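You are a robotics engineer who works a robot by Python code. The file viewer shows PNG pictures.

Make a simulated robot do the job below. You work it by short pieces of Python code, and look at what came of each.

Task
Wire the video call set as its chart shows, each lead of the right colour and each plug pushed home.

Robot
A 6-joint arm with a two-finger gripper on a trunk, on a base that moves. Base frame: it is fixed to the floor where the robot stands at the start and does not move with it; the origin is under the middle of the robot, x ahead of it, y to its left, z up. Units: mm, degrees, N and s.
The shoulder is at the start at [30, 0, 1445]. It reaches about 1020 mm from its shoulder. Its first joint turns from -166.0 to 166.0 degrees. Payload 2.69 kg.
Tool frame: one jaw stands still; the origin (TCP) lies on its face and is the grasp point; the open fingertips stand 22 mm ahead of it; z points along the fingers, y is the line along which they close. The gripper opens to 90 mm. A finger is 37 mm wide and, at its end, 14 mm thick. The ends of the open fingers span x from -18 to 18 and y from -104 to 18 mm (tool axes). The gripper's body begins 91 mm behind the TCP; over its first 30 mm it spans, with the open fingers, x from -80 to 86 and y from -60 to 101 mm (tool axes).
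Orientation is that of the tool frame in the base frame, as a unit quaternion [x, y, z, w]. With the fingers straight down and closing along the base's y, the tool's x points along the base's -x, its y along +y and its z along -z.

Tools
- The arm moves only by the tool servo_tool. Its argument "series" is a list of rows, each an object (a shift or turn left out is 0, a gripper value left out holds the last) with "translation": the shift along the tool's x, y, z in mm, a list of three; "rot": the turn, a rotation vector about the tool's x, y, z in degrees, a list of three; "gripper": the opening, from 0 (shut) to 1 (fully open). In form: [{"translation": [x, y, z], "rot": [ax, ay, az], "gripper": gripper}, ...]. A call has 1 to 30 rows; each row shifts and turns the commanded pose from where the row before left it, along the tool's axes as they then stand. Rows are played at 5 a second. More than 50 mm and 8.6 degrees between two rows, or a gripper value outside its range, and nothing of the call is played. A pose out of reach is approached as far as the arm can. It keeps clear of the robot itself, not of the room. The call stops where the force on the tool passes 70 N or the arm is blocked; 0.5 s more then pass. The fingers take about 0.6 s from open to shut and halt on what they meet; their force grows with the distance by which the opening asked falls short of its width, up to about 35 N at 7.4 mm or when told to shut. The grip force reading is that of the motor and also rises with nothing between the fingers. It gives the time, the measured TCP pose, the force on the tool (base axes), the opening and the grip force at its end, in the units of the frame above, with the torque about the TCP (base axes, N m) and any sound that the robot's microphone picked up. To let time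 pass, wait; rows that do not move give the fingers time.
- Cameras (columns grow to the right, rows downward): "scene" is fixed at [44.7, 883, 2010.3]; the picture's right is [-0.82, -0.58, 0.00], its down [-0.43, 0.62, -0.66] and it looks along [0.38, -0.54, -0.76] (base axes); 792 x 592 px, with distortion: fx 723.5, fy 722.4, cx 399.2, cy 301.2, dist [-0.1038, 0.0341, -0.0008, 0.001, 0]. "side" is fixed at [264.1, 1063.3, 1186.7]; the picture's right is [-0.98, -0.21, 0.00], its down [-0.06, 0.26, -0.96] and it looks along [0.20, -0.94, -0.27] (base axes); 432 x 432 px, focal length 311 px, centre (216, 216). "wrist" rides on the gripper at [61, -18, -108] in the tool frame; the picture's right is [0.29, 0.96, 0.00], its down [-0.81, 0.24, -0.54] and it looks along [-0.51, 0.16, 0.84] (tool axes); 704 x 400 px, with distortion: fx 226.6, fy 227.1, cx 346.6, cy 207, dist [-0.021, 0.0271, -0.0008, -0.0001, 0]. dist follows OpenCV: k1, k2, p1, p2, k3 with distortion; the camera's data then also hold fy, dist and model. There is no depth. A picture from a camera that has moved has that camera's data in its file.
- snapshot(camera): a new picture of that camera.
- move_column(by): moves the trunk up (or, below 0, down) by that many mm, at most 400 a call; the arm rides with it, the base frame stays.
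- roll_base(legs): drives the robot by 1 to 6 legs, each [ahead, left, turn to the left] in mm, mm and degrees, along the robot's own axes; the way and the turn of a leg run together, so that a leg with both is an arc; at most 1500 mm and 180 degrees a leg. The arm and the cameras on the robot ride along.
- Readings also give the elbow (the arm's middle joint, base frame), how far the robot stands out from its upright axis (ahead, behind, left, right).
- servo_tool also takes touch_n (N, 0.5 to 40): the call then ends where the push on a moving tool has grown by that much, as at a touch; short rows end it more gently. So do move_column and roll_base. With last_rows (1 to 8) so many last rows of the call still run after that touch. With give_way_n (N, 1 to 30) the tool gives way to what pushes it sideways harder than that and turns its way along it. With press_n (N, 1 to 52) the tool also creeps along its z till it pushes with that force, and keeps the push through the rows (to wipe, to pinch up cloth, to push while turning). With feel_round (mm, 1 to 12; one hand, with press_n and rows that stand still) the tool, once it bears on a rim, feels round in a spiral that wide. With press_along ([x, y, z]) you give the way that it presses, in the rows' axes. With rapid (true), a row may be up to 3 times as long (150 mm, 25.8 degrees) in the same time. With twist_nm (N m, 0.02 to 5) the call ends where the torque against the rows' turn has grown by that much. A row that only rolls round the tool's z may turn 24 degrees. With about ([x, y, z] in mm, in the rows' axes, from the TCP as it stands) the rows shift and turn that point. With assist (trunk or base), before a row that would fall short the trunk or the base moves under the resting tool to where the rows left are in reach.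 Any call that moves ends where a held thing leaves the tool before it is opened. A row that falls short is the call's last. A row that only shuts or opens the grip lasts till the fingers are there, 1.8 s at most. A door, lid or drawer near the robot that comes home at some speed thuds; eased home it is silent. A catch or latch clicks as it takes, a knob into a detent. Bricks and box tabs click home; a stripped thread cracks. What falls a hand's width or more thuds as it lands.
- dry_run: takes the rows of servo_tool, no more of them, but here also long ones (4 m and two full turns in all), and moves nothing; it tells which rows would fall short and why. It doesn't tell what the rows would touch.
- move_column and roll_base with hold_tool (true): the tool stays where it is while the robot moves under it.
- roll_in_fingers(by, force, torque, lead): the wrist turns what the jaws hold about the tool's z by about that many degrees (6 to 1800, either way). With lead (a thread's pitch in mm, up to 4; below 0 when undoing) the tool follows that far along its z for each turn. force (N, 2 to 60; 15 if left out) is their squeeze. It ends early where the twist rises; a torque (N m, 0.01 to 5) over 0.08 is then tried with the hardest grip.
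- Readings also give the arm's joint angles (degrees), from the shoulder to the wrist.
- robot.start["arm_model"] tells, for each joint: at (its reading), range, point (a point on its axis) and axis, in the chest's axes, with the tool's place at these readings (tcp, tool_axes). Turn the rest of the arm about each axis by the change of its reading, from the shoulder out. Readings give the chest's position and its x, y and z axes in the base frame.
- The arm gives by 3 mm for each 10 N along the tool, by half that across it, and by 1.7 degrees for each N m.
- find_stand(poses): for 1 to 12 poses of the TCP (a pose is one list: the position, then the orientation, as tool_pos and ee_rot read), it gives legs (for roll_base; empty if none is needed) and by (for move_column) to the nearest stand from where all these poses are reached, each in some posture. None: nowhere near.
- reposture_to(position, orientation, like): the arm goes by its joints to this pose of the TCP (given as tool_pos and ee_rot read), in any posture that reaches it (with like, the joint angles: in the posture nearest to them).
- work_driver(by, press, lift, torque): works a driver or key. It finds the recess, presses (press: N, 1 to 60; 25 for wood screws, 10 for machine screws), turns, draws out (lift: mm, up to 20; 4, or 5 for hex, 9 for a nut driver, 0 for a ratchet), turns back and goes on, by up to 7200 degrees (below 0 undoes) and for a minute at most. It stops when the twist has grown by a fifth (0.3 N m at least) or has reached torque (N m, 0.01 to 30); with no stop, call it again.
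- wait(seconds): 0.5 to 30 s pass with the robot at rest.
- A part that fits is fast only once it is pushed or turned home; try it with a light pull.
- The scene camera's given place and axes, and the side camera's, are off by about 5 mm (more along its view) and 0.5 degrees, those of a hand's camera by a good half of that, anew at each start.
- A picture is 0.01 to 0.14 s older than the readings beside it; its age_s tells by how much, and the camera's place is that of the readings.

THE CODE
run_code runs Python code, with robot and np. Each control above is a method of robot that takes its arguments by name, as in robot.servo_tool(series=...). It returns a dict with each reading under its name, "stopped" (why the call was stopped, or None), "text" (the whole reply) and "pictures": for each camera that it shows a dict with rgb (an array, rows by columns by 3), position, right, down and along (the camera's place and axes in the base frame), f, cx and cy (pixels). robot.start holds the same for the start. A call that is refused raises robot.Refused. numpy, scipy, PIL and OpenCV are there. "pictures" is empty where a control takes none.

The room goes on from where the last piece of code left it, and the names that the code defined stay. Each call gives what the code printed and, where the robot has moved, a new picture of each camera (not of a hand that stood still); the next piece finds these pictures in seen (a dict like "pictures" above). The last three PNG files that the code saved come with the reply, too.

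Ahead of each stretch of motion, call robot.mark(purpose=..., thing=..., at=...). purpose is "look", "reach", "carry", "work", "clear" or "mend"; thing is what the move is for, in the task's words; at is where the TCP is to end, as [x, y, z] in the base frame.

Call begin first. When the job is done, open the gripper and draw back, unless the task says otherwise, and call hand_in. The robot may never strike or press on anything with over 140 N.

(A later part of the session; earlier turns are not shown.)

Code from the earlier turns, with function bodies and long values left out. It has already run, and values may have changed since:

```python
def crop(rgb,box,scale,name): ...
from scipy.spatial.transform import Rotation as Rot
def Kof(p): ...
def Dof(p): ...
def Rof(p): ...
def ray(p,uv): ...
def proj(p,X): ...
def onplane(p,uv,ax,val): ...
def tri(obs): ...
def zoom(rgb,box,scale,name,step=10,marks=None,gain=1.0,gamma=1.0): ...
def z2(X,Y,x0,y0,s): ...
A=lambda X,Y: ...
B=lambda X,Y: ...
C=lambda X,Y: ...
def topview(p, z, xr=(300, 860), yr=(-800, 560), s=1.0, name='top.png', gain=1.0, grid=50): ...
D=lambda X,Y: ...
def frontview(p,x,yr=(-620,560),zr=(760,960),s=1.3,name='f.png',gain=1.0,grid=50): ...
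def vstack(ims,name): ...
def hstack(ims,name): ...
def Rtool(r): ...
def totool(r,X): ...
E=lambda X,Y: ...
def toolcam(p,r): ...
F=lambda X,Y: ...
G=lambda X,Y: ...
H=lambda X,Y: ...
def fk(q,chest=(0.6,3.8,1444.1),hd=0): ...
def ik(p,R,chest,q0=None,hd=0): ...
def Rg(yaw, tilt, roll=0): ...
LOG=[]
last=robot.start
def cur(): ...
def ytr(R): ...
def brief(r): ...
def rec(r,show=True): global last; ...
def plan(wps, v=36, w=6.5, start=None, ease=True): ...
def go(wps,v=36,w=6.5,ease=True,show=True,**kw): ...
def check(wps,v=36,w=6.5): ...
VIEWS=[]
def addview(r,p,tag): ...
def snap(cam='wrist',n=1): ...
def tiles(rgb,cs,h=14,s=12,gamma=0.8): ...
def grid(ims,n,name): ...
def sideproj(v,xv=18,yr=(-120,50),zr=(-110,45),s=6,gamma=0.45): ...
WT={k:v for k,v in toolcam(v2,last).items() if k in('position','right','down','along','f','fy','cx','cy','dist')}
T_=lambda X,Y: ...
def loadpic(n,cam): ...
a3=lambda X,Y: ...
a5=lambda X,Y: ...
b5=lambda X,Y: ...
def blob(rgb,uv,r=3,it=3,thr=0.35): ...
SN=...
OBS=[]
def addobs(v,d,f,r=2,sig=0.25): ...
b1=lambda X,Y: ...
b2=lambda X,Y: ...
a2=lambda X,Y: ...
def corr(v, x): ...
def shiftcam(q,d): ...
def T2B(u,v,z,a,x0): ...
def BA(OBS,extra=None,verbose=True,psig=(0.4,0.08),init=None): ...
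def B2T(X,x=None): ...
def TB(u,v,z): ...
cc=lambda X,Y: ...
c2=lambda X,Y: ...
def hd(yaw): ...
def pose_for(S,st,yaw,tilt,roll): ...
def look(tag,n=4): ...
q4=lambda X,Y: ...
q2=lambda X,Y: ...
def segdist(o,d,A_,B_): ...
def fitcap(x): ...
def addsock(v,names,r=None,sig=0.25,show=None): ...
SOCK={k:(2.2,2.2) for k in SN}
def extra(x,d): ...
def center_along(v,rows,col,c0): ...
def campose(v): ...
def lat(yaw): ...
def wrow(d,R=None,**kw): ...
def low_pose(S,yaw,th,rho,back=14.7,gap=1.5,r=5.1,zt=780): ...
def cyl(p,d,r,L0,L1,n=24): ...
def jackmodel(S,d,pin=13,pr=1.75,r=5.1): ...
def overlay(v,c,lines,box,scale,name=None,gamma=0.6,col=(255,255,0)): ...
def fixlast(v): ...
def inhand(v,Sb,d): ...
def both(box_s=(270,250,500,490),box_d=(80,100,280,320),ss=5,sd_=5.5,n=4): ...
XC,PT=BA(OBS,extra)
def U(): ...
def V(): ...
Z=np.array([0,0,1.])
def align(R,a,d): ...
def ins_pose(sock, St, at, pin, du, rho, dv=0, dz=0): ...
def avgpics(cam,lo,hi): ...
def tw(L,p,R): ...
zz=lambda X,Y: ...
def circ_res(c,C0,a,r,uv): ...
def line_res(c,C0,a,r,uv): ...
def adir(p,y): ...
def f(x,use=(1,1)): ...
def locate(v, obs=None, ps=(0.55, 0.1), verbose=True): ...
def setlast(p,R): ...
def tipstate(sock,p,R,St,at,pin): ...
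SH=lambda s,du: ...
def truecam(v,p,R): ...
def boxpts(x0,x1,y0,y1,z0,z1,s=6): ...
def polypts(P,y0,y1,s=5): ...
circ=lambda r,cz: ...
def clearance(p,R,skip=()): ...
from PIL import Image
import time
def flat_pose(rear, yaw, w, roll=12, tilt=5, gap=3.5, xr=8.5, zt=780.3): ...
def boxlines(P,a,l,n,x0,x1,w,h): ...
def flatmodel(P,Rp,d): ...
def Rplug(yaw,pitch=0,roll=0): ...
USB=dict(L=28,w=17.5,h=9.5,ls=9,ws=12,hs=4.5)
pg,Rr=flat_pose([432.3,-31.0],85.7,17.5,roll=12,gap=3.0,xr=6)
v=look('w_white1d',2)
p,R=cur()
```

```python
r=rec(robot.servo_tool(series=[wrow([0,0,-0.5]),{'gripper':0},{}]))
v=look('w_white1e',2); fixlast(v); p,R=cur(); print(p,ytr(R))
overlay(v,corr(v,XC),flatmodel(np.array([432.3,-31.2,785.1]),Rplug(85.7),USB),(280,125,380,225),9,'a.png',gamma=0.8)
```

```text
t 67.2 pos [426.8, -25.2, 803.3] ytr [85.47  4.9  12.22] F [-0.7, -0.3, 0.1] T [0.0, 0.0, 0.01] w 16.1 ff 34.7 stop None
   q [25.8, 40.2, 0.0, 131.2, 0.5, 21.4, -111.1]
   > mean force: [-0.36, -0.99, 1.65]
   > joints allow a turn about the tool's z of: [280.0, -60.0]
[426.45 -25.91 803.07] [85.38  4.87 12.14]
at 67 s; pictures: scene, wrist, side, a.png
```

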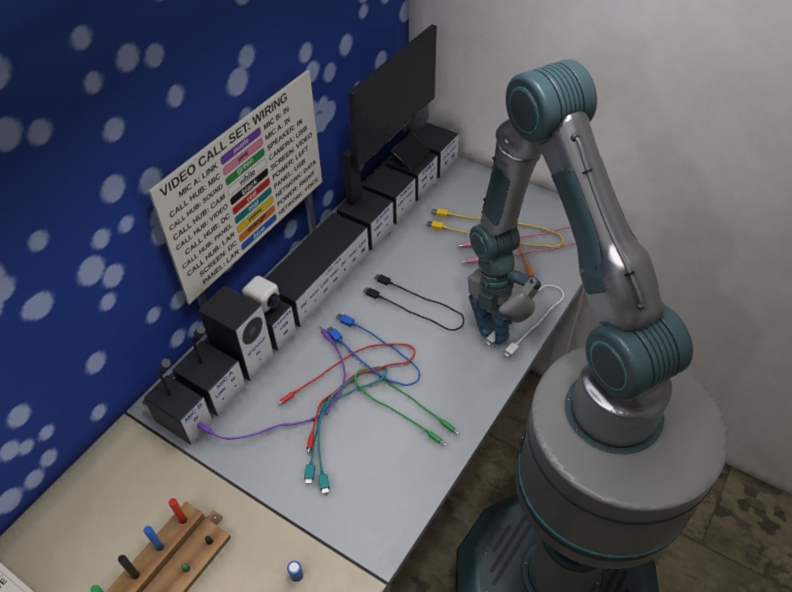

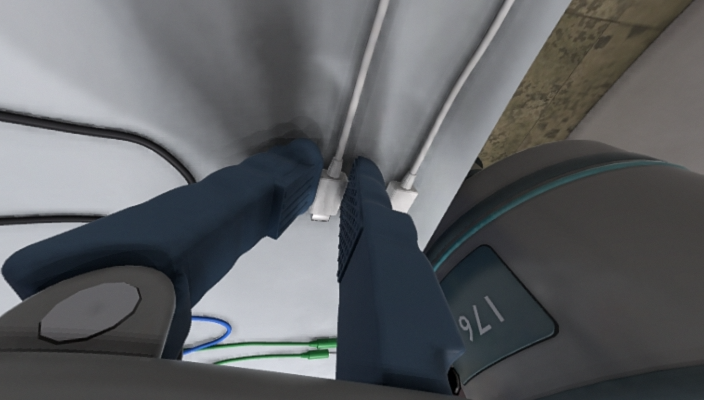

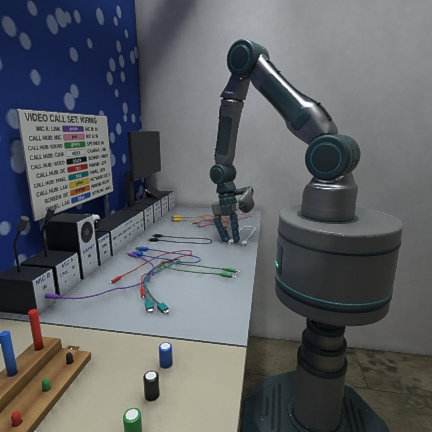

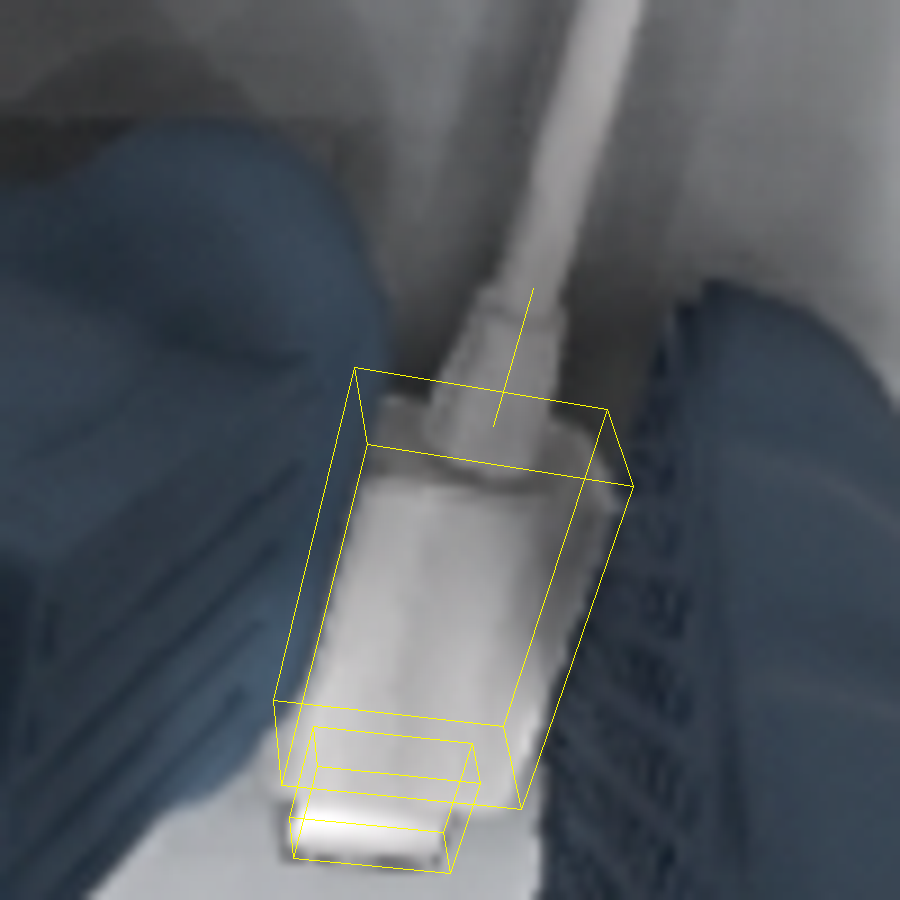

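```python
USB=dict(L=27.3,w=17.5,h=9.5,ls=9,ws=12,hs=4.5)
def inhand(P,Rp,p,R): return R.T@(P-p),R.T@Rp
def flat_ins(sock,Pt,Rpt,d,du,dv=0,dz=0,pitch=0,yaw=0,roll=0):
    R=Rplug(XC[18]+yaw,pitch,roll)@Rpt.T
    return PT[sock]+du*U()+dv*V()+dz*Z-R@(Pt+(d['L']+d['ls'])*Rpt[:,0]),ytr(R)
p,R=cur()
Pt,Rpt=inhand(np.array([432.6,-30.0,785.1]),Rplug(85.7),p,R); print(Pt,Rpt)
pi,oi=flat_ins('hCAM',Pt,Rpt,USB,-10); print(pi,oi,PT['hCAM'])
for du in (-10,9):
    pp,oo=flat_ins('hCAM',Pt,Rpt,USB,du); print(clearance(pp,Rg(*oo)))
wps=[(p+[3,3,22],(84,5,12)),((520,20,850),(50,5,12)),((680,85,845),(8,5,12)),(pi-14*U()+[0,0,2],oi),(pi,oi)]
check(wps,v=30)
```

```text
[  4.95 -10.1   15.85] [[-1.    0.02 -0.08]
 [ 0.01  0.98  0.21]
 [ 0.09  0.21 -0.97]]
[756.96 102.52 832.17] [ 2.16  4.87 12.14] [799.87  97.93 814.2 ]
[(np.float64(26.7), 'finger', 'boxes'), (np.float64(38.1), 'grey', 'cube'), (np.float64(46.7), 'motor', 'boxes')]
[(np.float64(7.7), 'finger', 'boxes'), (np.float64(32.3), 'grey', 'cube'), (np.float64(41.9), 'body', 'boxes')]
0 [427.74 -24.45 816.95  84.76   4.96  12.05] [  25.13   38.11    0.    131.73    1.54   23.17 -110.86] 0.0
1 [439.46 -16.51 834.49  79.78   5.    12.  ] [  24.07   35.73    0.    131.04    4.57   26.14 -107.65] 0.0
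2 [454.62  -8.95 841.13  73.7    5.    12.  ] [  23.     35.27    0.    129.53    7.67   27.9  -103.35] 0.0
3 [470.32  -1.78 845.22  67.63   5.    12.  ] [ 21.97  35.26   0.   127.91  10.47  29.21 -98.77] 0.0
4 [486.59   5.39 847.9   61.56   5.    12.  ] [ 20.93  35.5    0.   126.23  13.05  30.18 -93.94] 0.0
5 [503.61  12.8  849.49  55.49   5.    12.  ] [ 19.84  35.94   0.   124.47  15.46  30.88 -88.87] 0.0
6 [521.82  20.81 850.    49.42   5.    12.  ] [ 18.63  36.59   0.   122.57  17.71  31.36 -83.52] 0.0
7 [540.55  29.18 849.88  43.34   5.    12.  ] [ 17.35  37.37   0.   120.61  19.78  31.62 -77.92] 0.0
8 [559.44  37.61 849.6   37.27   5.    12.  ] [ 16.07  38.18   0.   118.62  21.61  31.72 -72.09] 0.0
9 [579.02  46.19 849.17  31.2    5.    12.  ] [ 14.74  39.08   0.   116.5   23.16  31.71 -65.95] 0.0
10 [599.87  55.07 848.56  25.13   5.    12.  ] [ 13.34  40.11   0.   114.12  24.35  31.67 -59.4 ] 0.0
11 [622.89  64.45 847.73  19.06   5.    12.  ] [ 11.85  41.35   0.   111.29  25.07  31.69 -52.29] 0.0
12 [648.79  74.32 846.61  13.23   5.    12.  ] [ 10.26  42.94   0.   107.77  25.13  31.95 -44.69] 0.0
13 [675.25  83.47 845.27   8.65   5.    12.  ] [  8.8   44.79   0.   103.7   24.48  32.68 -37.76] 0.0
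14 [701.64  92.3  842.19   5.17   4.96  12.04] [  7.48  47.05   0.    99.13  23.5   33.79 -31.74] 0.0
15 [728.08  99.82 836.84   2.63   4.88  12.12] [  6.4   49.79   0.    93.98  22.38  35.3  -26.75] 0.0
16 [748.63 102.25 833.33   2.16   4.87  12.14] [  5.95  52.1    0.    89.42  21.28  37.21 -24.47] 0.0
17 [756.96 102.52 832.17   2.16   4.87  12.14] [  5.85  53.06   0.    87.46  20.82  38.12 -23.78] 0.0
at 67 s; pictures: none, as the robot has not moved
```

```python
robot.mark(purpose='carry',thing='white plug to CALL HUB: CAM',at=pi.tolist())
r=go(wps,v=30)
v=look('w_hCAM1')
def toolview(v):
    c=dict(v); cw=corr(WT,XC)
    for k in ('position','right','down','along'): c[k]=cw[k]
    return c
overlay(v,toolview(v),flatmodel(Pt,Rpt,USB),(280,140,380,260),8,'a.png',gamma=0.8)
Image.fromarray(v['rgb']).resize((1408,800),Image.BICUBIC).save('b.png')
```

```text
t 71.3 pos [758.6, 101.6, 830.6] ytr [ 2.26  4.86 12.32] F [-0.5, 0.0, 0.1] T [-0.01, 0.02, -0.05] w 16.1 ff 34.9 stop None
   q [6.6, 52.9, 0.0, 87.7, 21.3, 38.1, -25.0]
   > joints allow a turn about the tool's z of: [190.0, -140.0]
   rows 18 err [ 1.64 -0.92 -1.57] [ 0.1  -0.01  0.18]
at 71 s; pictures: scene, wrist, side, a.png, b.png
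```

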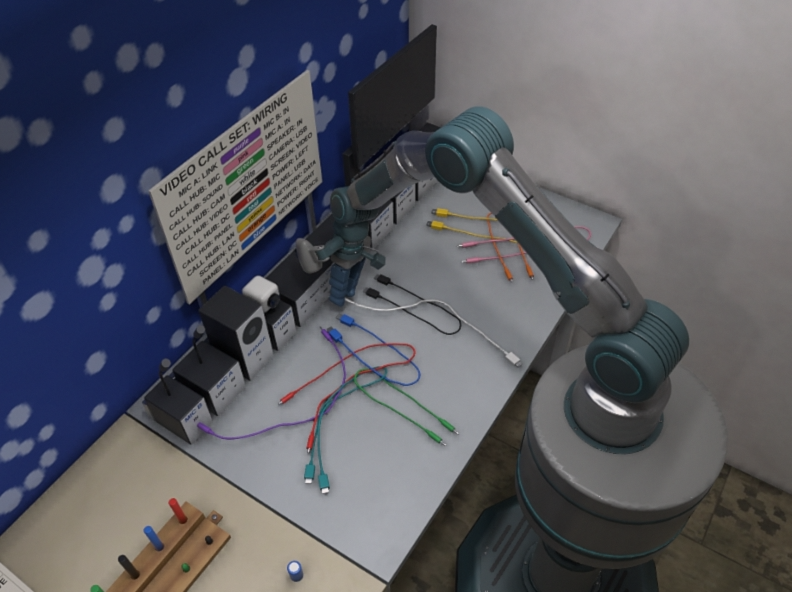

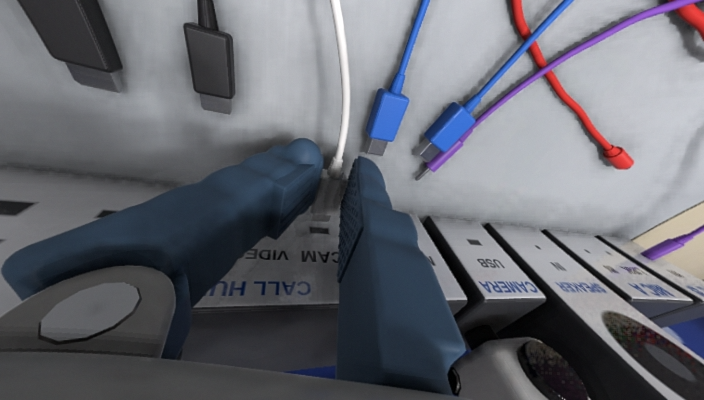

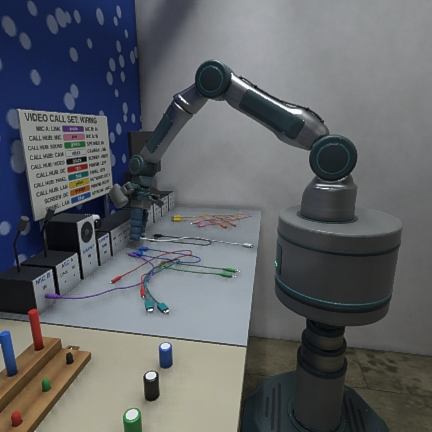

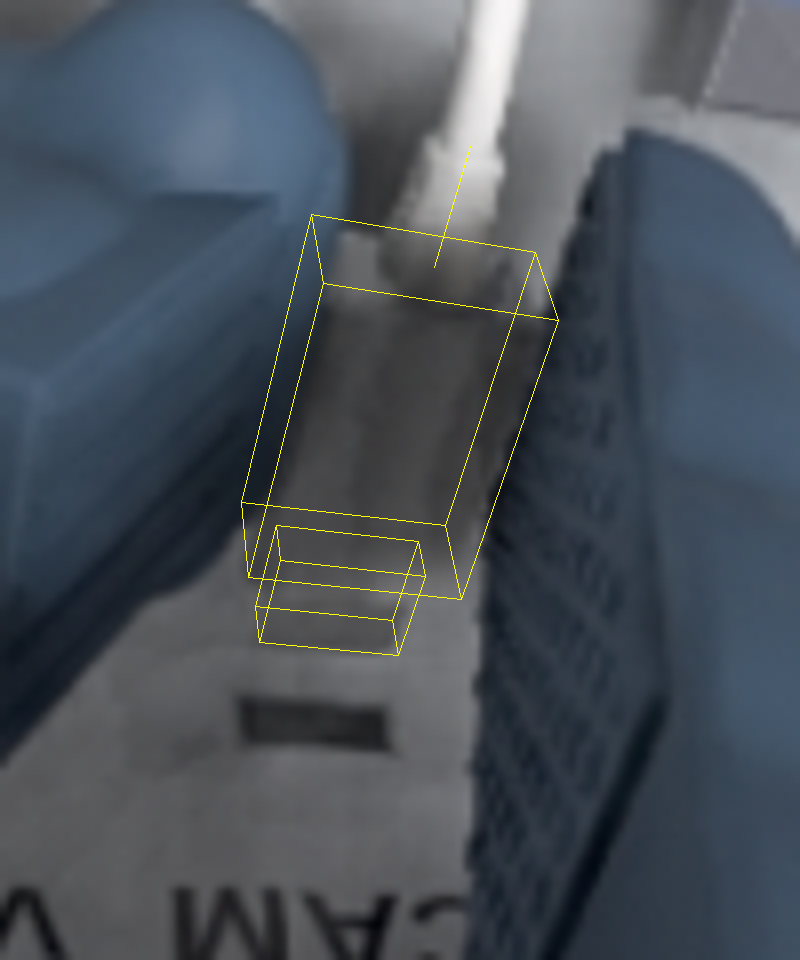

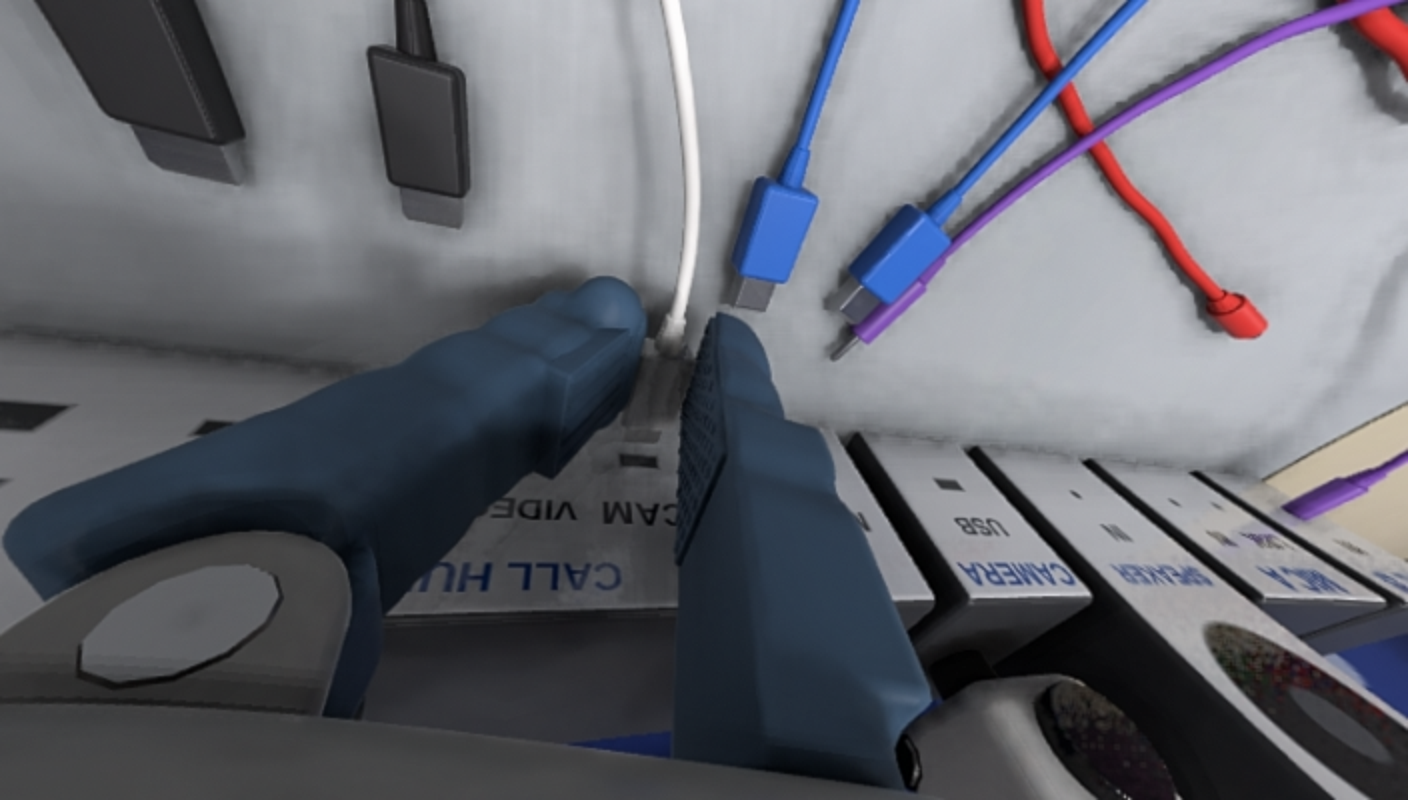

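```python
v=look('w_hCAM1b',8)
SOCK['hCAM']=(6.5,2.6); SOCK['cam']=(6.5,2.6); SOCK['hPAN']=(6.5,2.6); SOCK['pUSB']=(6.5,2.6)
ms=addsock(v,['hCAM','cam','spk','micA','link'])
p,R=locate(v)
def sockrect(k,w,h): return [[PT[k]+a*w/2*V()+b*h/2*Z for a,b in((-1,-1),(1,-1),(1,1),(-1,1),(-1,-1))]]
def stretch(v,box,lo=None,hi=None):
    a=v['rgb'].astype(float); s=a[box[1]:box[3],box[0]:box[2]]
    lo=np.percentile(s,2) if lo is None else lo; hi=np.percentile(s,98) if hi is None else hi
    w=dict(v); w['rgb']=np.clip((a-lo)/(hi-lo)*255,0,255).astype(np.uint8); return w
tc=truecam(v,p,R); box=(300,165,355,240)
vs=stretch(v,(305,195,335,235))
i1=overlay(vs,tc,flatmodel(p+R@Pt,R@Rpt,USB)+sockrect('hCAM',12.8,5.3),box,13,gamma=1)
i2=overlay(vs,tc,[],box,13,gamma=1)
hstack([i1,i2],'a.png')
def fstate(sock,p,R,Pt,Rpt,d):
    t=p+R@(Pt+(d['L']+d['ls'])*Rpt[:,0])-PT[sock]; M=Rplug(XC[18]).T@R@Rpt
    return np.array([t@U(),t@V(),t[2]]),Rot.from_matrix(M).as_euler('ZYX',degrees=True)
print(fstate('hCAM',p,R,Pt,Rpt,USB))
```

```text
hCAM [319.49 229.9 ] [-1.09  0.18]
cam [473.13 241.86] [0.66 0.04]
spk [536.23 246.84] [ 1.17 -0.07]
micA [585.16 250.92] [ 1.58 -0.12]
link [606.14 252.74] [ 7.12 -5.67]
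locate d [ 0.55  1.12 -0.82 -0.03  0.01 -0.1 ] res [ 1.  -0.2 -0.6  0.  -0.5  0.2 -0.3  0.3] p [757.57 101.77 830.45] [ 2.31  4.87 12.31]
(array([-9.41, -0.63, -1.74]), array([ 0.16, -0.  ,  0.17]))
at 71 s; pictures: a.png
```

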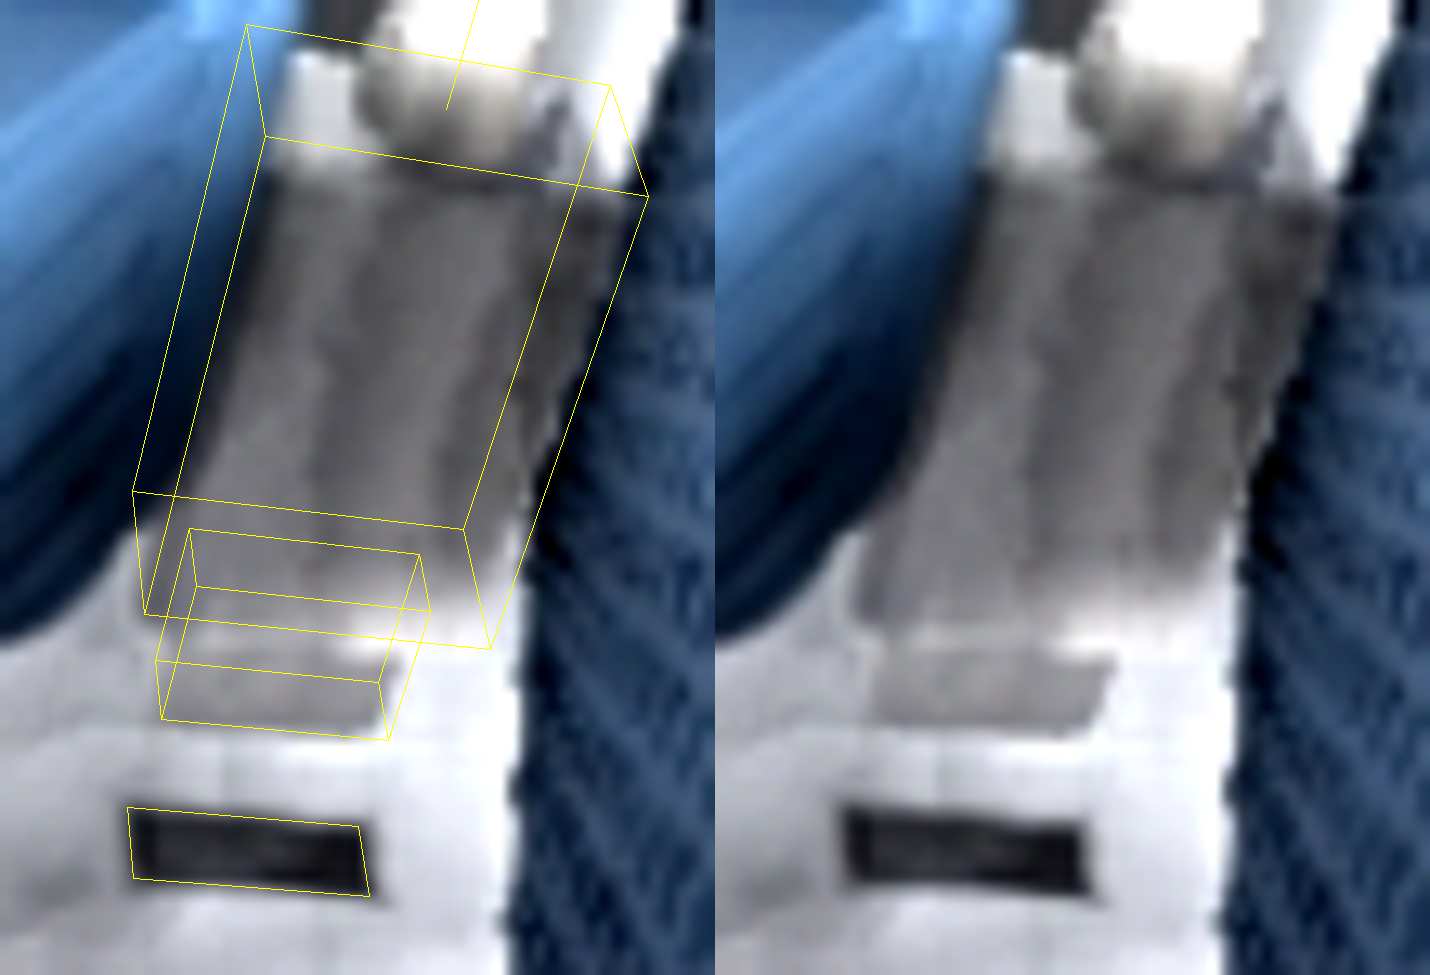

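```python
ims=[]
for ro in (-3,-8):
    Rp2=Rpt@Rplug(0,0,ro)
    ims.append(overlay(vs,tc,flatmodel(p+R@(Pt+Rpt@np.array([0.4,0,0.3])),R@Rp2,dict(USB,L=27,ls=8.5)),box,13,gamma=1))
hstack(ims,'a.png')
ve=[w for w in VIEWS if w['tag']=='w_white1e'][0]
ims=[]
for ro in (-3,-8):
    Rp2=Rpt@Rplug(0,0,ro)
    ims.append(overlay(ve,toolview(ve),flatmodel((Pt+Rpt@np.array([0.4,0,0.3])),Rp2,dict(USB,L=27,ls=8.5)),(300,155,355,230),13,gamma=1))
hstack(ims,'b.png')
```

```text
at 71 s; pictures: a.png, b.png
```

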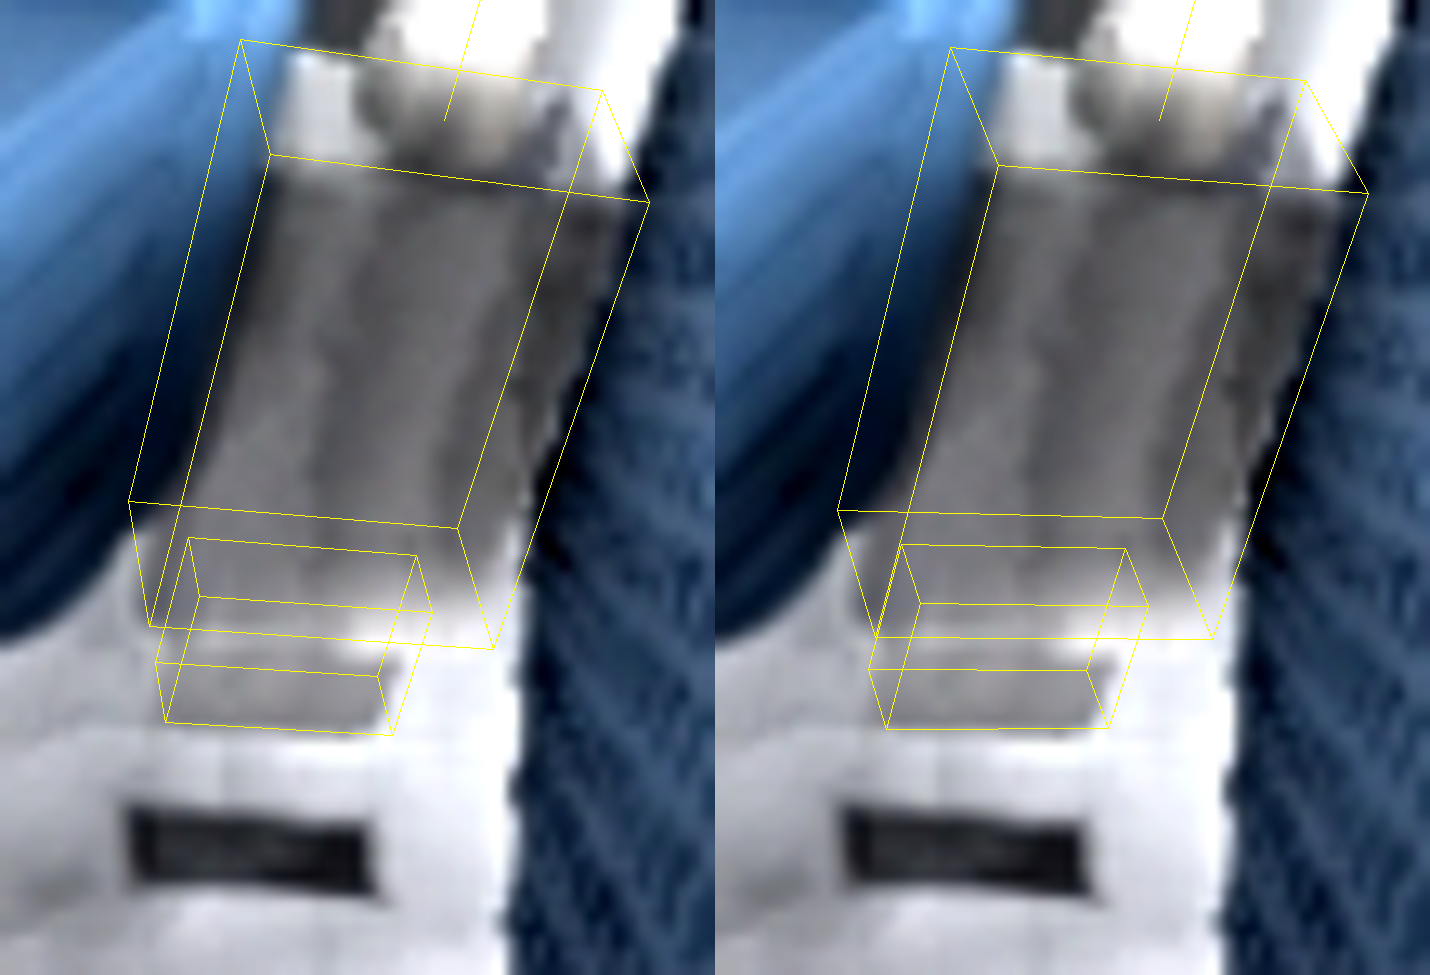

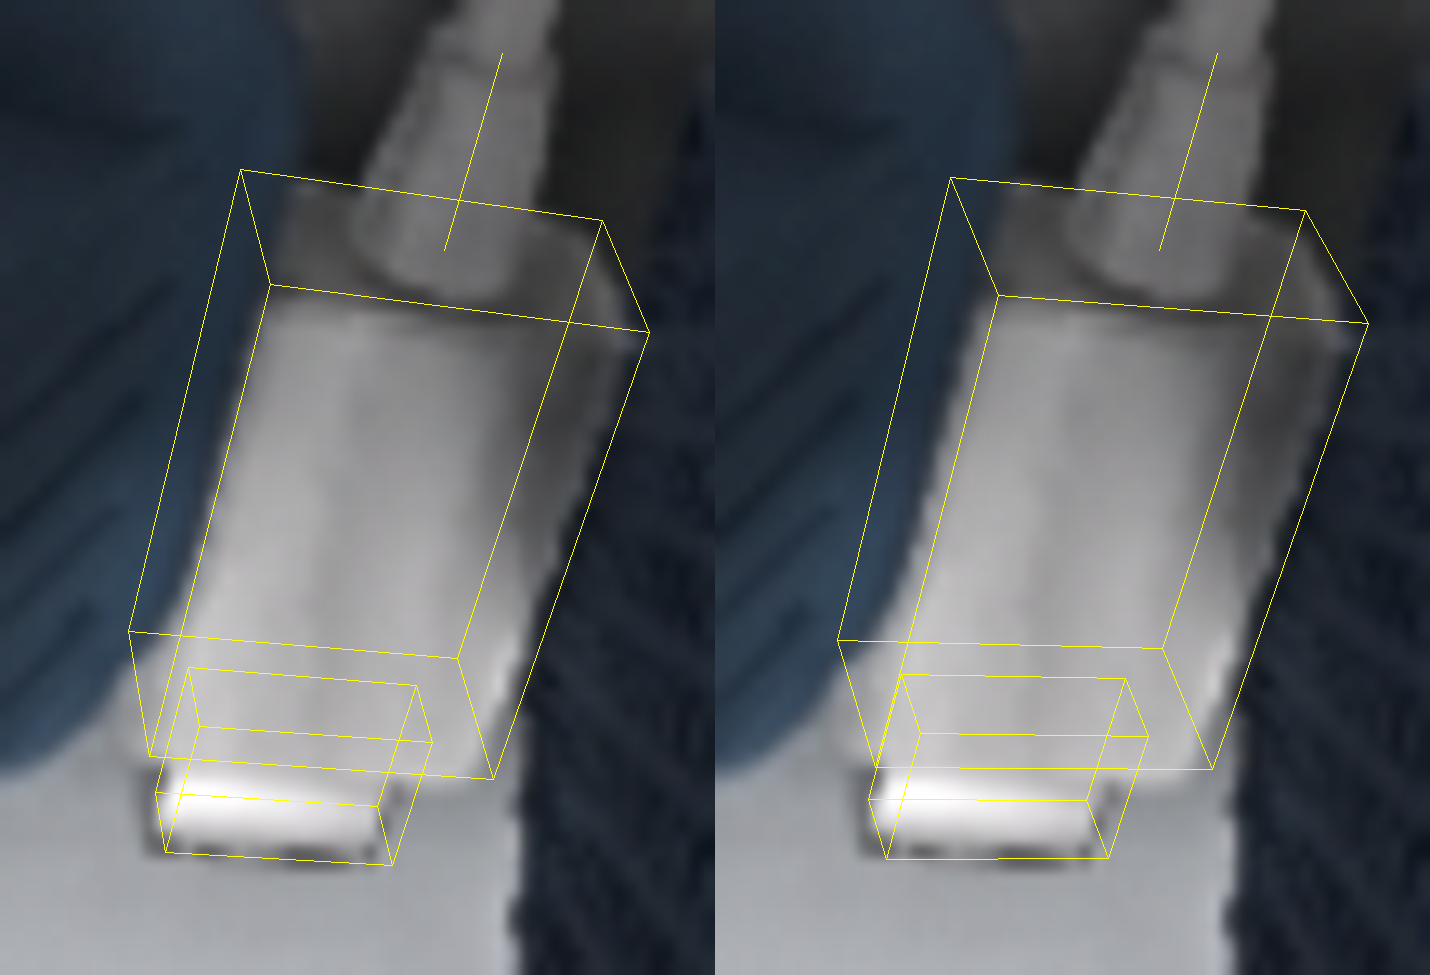

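```python
USB=dict(L=27,w=17.5,h=9.5,ls=8.5,ws=12,hs=4.5)
Pt=Pt+Rpt@np.array([0.4,-0.1,0.3]); Rpt=Rpt@Rplug(-1,0,-3.5)
setlast(p,R)
pi,oi=flat_ins('hCAM',Pt,Rpt,USB,-3); print(pi,oi)
robot.mark(purpose='work',thing='push white plug into CALL HUB: CAM',at=(pi+11.5*U()).tolist())
r=go([(pi,oi)],v=5,w=2.5,ease=False)
v=look('w_hCAM2',6)
ms=addsock(v,['hCAM','cam','spk','micA'])
p,R=locate(v); tc=truecam(v,p,R); vs=stretch(v,(305,195,335,235))
hstack([overlay(vs,tc,flatmodel(p+R@Pt,R@Rpt,USB)+sockrect('hCAM',13.3,5.5),box,13,gamma=1),overlay(vs,tc,[],box,13,gamma=1)],'a.png')
print(fstate('hCAM',p,R,Pt,Rpt,USB))
```

```text
[764.27 101.9  832.24] [ 3.17  4.91 15.64]
t 72.3 pos [764.0, 103.4, 832.5] ytr [ 3.03  5.17 15.76] F [-1.2, -1.4, 0.8] T [0.0, 0.0, 0.02] w 16.1 ff 34.5 stop None
   q [7.6, 53.9, 0.0, 85.6, 25.6, 40.9, -29.5]
   > joints allow a turn about the tool's z of: [200.0, -140.0]
   rows 2 err [-0.27  1.5   0.26] [-0.13  0.26  0.11]
hCAM [316.4  221.24] [-0.55  0.84]
cam [465.62 229.74] [ 2.65 -0.07]
spk [523.47 233.03] [ 3.18 -0.07]
micA [566.48 235.56] [-5.9   5.95]
locate d [ 1.08  1.34 -1.87 -0.06  0.04 -0.26] res [ 1.8 -0.9 -2.1  1.1 -0.7  0.3] p [763.27 103.46 832.47] [ 2.83  5.11 15.68]
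(array([-3.92,  1.4 ,  0.34]), array([-0.39, -0.19,  0.04]))
at 72 s; pictures: scene, wrist, side, a.png
```

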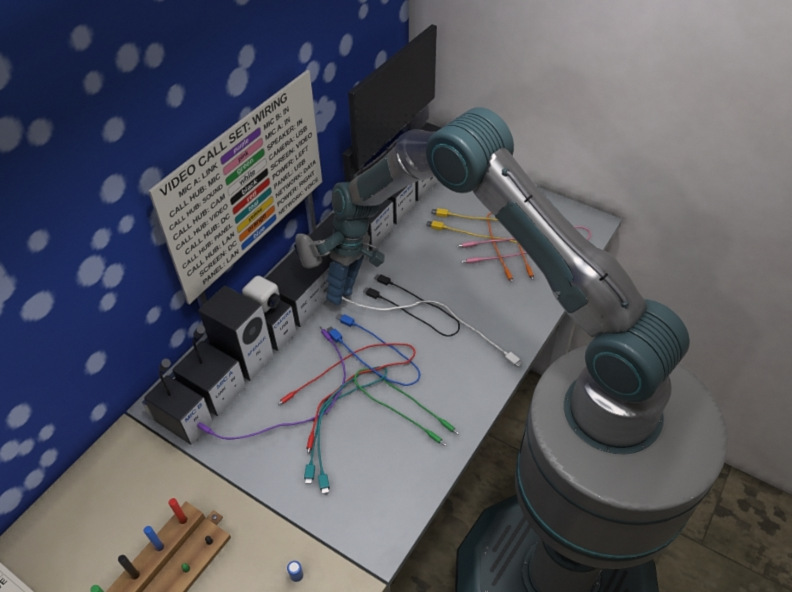

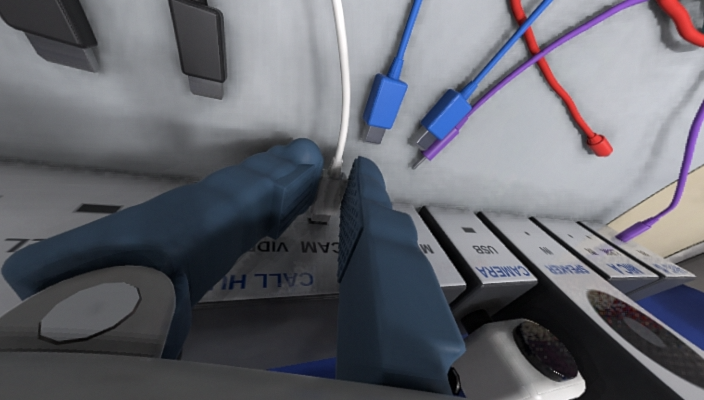

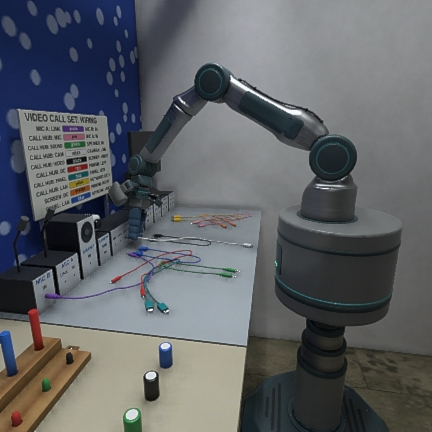

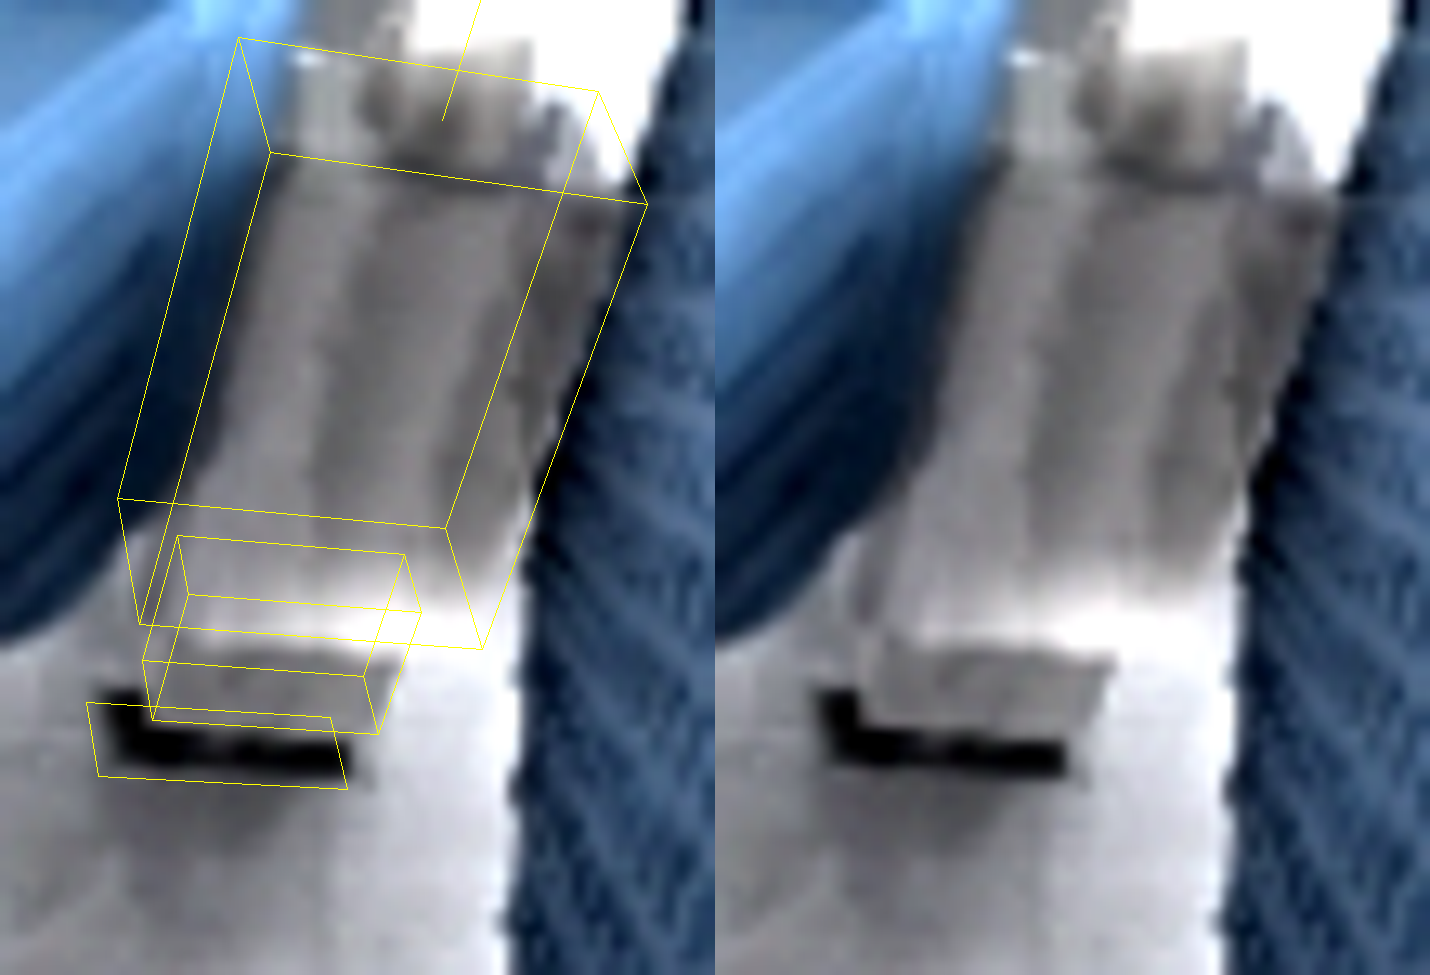

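```python
def setobs(v,k,uv,sig=0.3):
    global OBS
    OBS[:]=[o for o in OBS if not(o[0] is v and o[1]==k)]; OBS.append((v,k,np.array(uv,float),sig))
setobs(v,'hCAM',(316.8,220.96))
p,R=locate(v); print(fstate('hCAM',p,R,Pt,Rpt,USB)); print(campose(v)[0],last['tool_pos'])
tc=truecam(v,p,R)
marks=[proj(tc,PT[k]) for k in ['hDC','hPAN','hVID','cam','spk','micA','link']]
zoom(v['rgb'],(420,200,640,290),6,'a.png',marks=marks,gamma=0.8); zoom(v['rgb'],(0,160,220,250),6,'b.png',marks=marks,gamma=0.8)
```

```text
locate d [ 1.31  0.72 -1.21 -0.16 -0.02 -0.16] res [-1.5 -0.1 -0.8  0.1  1.2  0.2] p [763.5  102.81 833.12] [ 2.95  5.16 15.58]
(array([-3.69,  0.77,  1.03]), array([-0.29, -0.24, -0.06]))
[762.02 102.53 834.44] [764.0, 103.4, 832.5]
at 72 s; pictures: a.png, b.png
```

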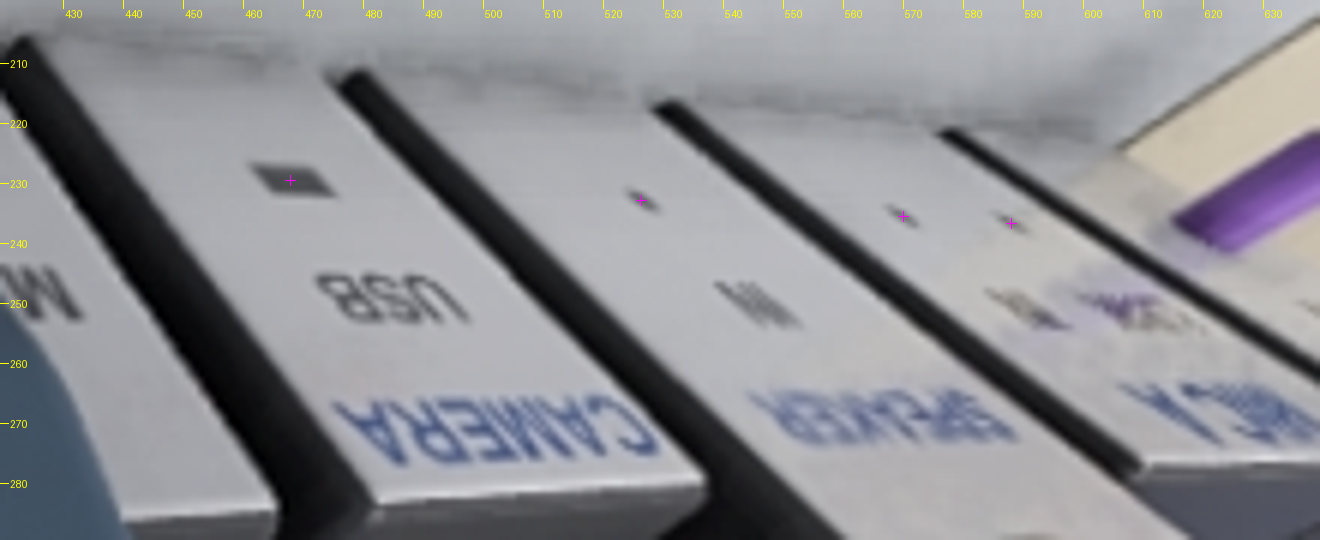

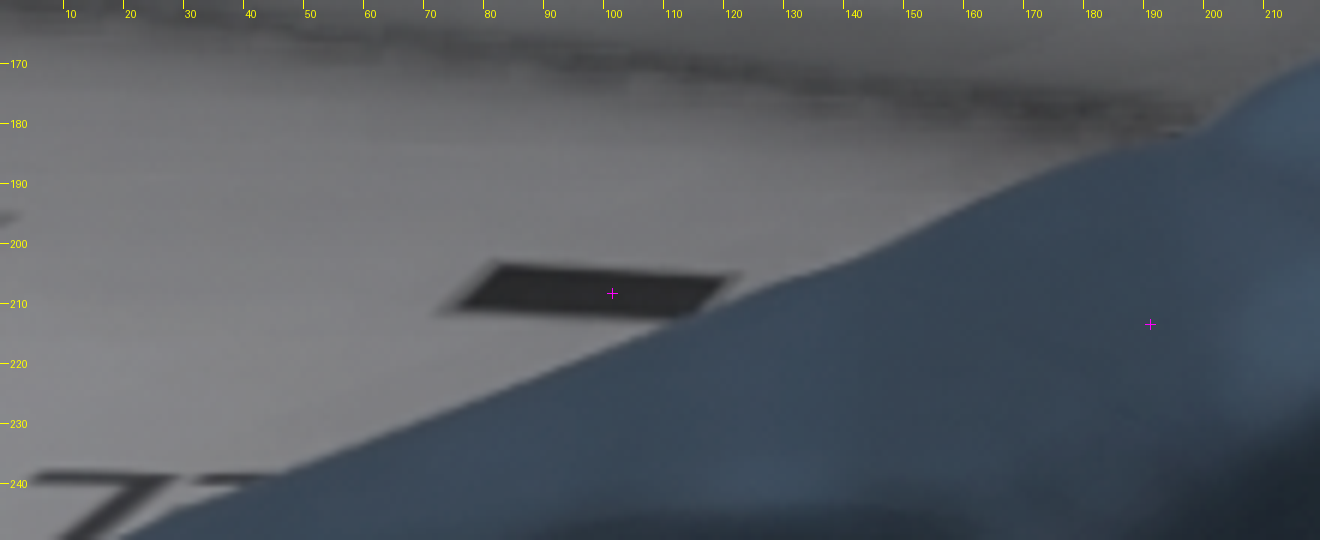

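```python
setobs(v,'hPAN',(97.8,207.7),0.6); setobs(v,'micA',blob(v['rgb'],(570,235.5),(4,3)),0.4); setobs(v,'link',blob(v['rgb'],(588,236.7),(3,2)),0.5)
v1=[w for w in VIEWS if w['tag']=='w_hCAM1b'][0]
zoom(v1['rgb'],(0,170,220,260),6,'b.png',gamma=0.8)
t0=time.time()
XC2,PT2=BA(OBS,extra,psig=(0.7,0.1)); print(time.time()-t0)
print({k:np.round(PT2[k]-PT[k],1) for k in SN})
```

```text
wrist [-0.71  1.64  1.18  0.08 -0.05 -0.02] [0.39 0.36 0.54 0.09 0.06 0.05]
scene [ 3.68 -1.73 -1.93  0.05 -0.14  0.29]
side [ 1.12  0.63  3.4  -0.06  0.2  -0.2 ]
yaw,x0,z [  2.45 804.   814.57] [0.08 0.57 0.39]
v [ 512.41  441.17  404.13  325.54  240.59  171.56  134.69   97.43   60.34   23.59  -13.67  -50.32 -115.85 -152.89 -220.76 -257.88 -326.33 -363.04 -436.6
 -473.24] [-71.24 -37.03 -78.59 -84.96 -69.03 -36.87 -37.26 -37.09 -36.74 -37.26 -36.65 -65.52 -37.04 -67.87 -37.12 -68.44 -36.71 -73.57 -36.64] [0.55 0.47 0.48 0.52 0.51 0.57 0.57 0.58 0.64 0.69 0.76 0.86 0.95 0.99 1.1  1.17 1.57 1.65 1.88 1.93]
scene 36 rms 0.19 [('red2', array([-0.3,  0.9]))]
start 15 rms 0.17 []
over 21 rms 0.22 [('teal1', array([-0.9, -0.1])), ('teal2', array([-0.8, -0.1]))]
low 8 rms 0.36 [('red2', array([-1.3,  0.1]))]
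side 24 rms 0.2 []
pre_p2 2 rms 0.08 []
pre3_p2 6 rms 0.06 []
up_p2 3 rms 0.05 []
touch_p2 3 rms 0.08 []
touch2_p2 1 rms 0.01 []
lift3_p2 10 rms 0.06 []
touch3_p2 5 rms 0.03 []
pre_micB 3 rms 0.02 []
pre2_micB 2 rms 0.02 []
in_micB 2 rms 0.06 []
in2_micB 2 rms 0.06 []
in3_micB 2 rms 0.04 []
open_micB 2 rms 0.05 []
deep_micB 1 rms 0.01 []
home_micB 1 rms 0.0 []
tug_micB 1 rms 0.04 []
w_hCAM1b 4 rms 0.05 []
w_hCAM2 6 rms 0.12 []
start [ 0.11  0.23 -0.15  0.03  0.02  0.15]
over [-0.22  0.2   0.53 -0.06 -0.03 -0.01]
low [-0.52  0.47  0.14  0.01  0.07 -0.08]
pre_p2 [-0.38 -0.56  0.18  0.09  0.01 -0.02]
pre3_p2 [-0.19 -0.01 -0.62 -0.05  0.04  0.07]
up_p2 [ 0.03 -0.11  0.01  0.03 -0.   -0.01]
touch_p2 [-0.14  0.38  0.54 -0.06 -0.02  0.09]
touch2_p2 [ 0.07 -0.19 -0.03 -0.01 -0.   -0.01]
lift3_p2 [-0.26  0.05  0.53 -0.01 -0.03  0.03]
touch3_p2 [ 0.76 -0.39  0.72  0.02 -0.04 -0.07]
pre_micB [-0.15 -0.17 -0.02  0.01  0.   -0.02]
pre2_micB [-0.11 -0.46  0.56 -0.01 -0.03 -0.03]
in_micB [ 0.31  0.27 -0.96  0.02  0.03  0.03]
in2_micB [ 0.18 -0.14 -0.88  0.    0.03  0.  ]
in3_micB [-0.11 -0.25 -0.78  0.02  0.03 -0.02]
open_micB [-0.    0.72  0.13 -0.   -0.01  0.02]
deep_micB [-0.09 -0.19  0.16 -0.01 -0.01 -0.01]
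home_micB [ 0.03  0.06 -0.03  0.    0.    0.  ]
tug_micB [-0.18 -0.45  0.99 -0.02 -0.03 -0.03]
w_hCAM1b [ 0.41  0.65 -0.56  0.01  0.   -0.09]
w_hCAM2 [ 2.04  0.19 -1.62 -0.02 -0.   -0.  ]
83.77358984947205
{'micB': array([ 0.1, -0.2,  0.4]), 'link': array([ 0.1, -0.1,  0.4]), 'micA': array([ 0.1, -0.2,  0.4]), 'spk': array([ 0. , -0.2,  0.4]), 'cam': array([ 0. , -0.3,  0.4]), 'hMIC': array([-0. , -0.4,  0.4]), 'hSND': array([-0. , -0.5,  0.4]), 'hCAM': array([-0. , -0.6,  0.4]), 'hVID': array([-0.1, -0.7,  0.4]), 'hDC': array([-0.1, -0.8,  0.4]), 'hPAN': array([-0.1, -1. ,  0.4]), 'hLAN': array([-0.1, -0.8,  0.4]), 'sVID': array([-0.1, -1. ,  0.4]), 'sDC': array([-0.1, -1. ,  0.4]), 'pL': array([-0.2, -1.2,  0.4]), 'pR': array([-0.2, -1.3,  0.4]), 'pUSB': array([-0.2, -1.4,  0.4]), 'pLAN': array([-0.2, -1.4,  0.4]), 'DATA': array([-0.2, -1.6,  0.4]), 'VOICE': array([-0.3, -1.7,  0.4])}
at 72 s; pictures: b.png
```

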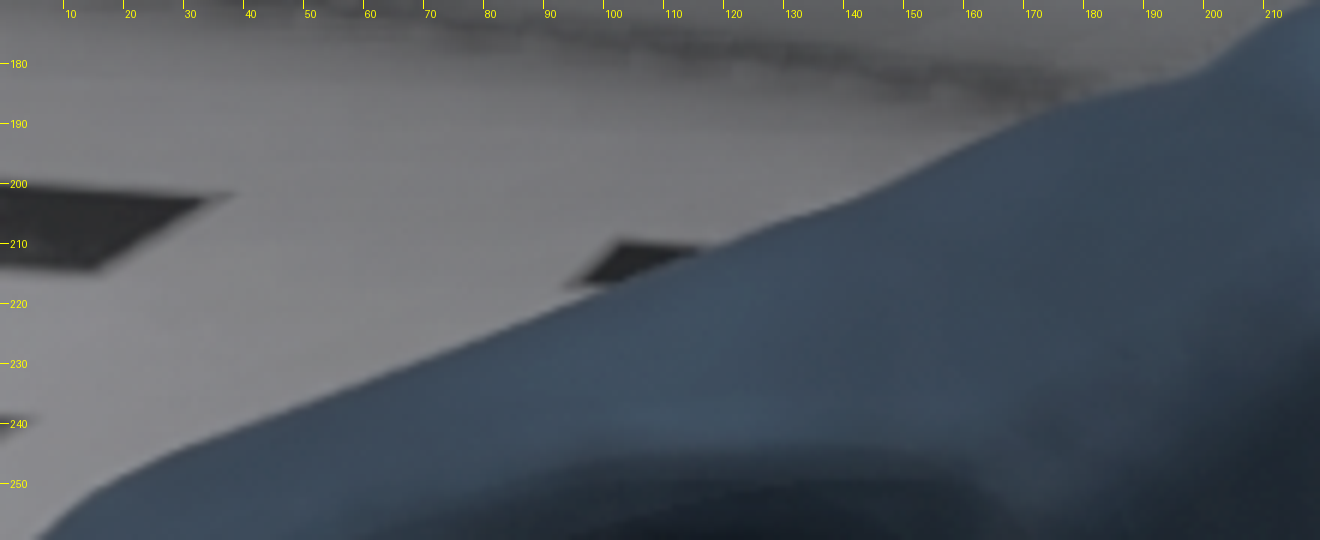

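```python
print(XC[:6],XC2[:6])
co=corr(WT,XC); XC,PT=XC2,PT2; cw=corr(WT,XC)
M=Rof(cw)@Rof(co).T
Pt=cw['position']+M@(Pt-co['position']); Rpt=M@Rpt; print(Pt)
for vv in (v1,v):
    p,R=locate(vv,ps=(1.0,0.1)); print(fstate('hCAM',p,R,Pt,Rpt,USB))
tc=truecam(v,p,R)
hstack([overlay(vs,tc,flatmodel(p+R@Pt,R@Rpt,USB)+sockrect('hCAM',13.3,5.5),box,13,gamma=1),overlay(vs,tc,[],box,13,gamma=1)],'a.png')
```

```text
[-0.85  1.64  1.43  0.1   0.03 -0.03] [-0.71  1.64  1.18  0.08 -0.05 -0.02]
[  4.59 -10.21  15.32]
locate d [ 0.52  0.66 -0.67  0.02  0.   -0.07] res [ 0.2 -0.2 -0.2  0.1 -0.1  0.3 -0.1  0.2] p [757.53 101.42 830.64] [ 2.35  4.88 12.36]
(array([-9.87, -1.25, -1.39]), array([-0.85, -0.04, -3.33]))
locate d [ 2.04  0.2  -1.64 -0.02 -0.01  0.01] res [-0.2 -0.1 -0.1  0.2 -0.2 -0.5  0.3  0.7 -0.1  0.   0.2  0.2] p [764.08 102.7  832.8 ] [ 3.11  5.16 15.71]
(array([-3.12,  1.16,  0.54]), array([-0.17, -0.26,  0.02]))
at 72 s; pictures: a.png
```

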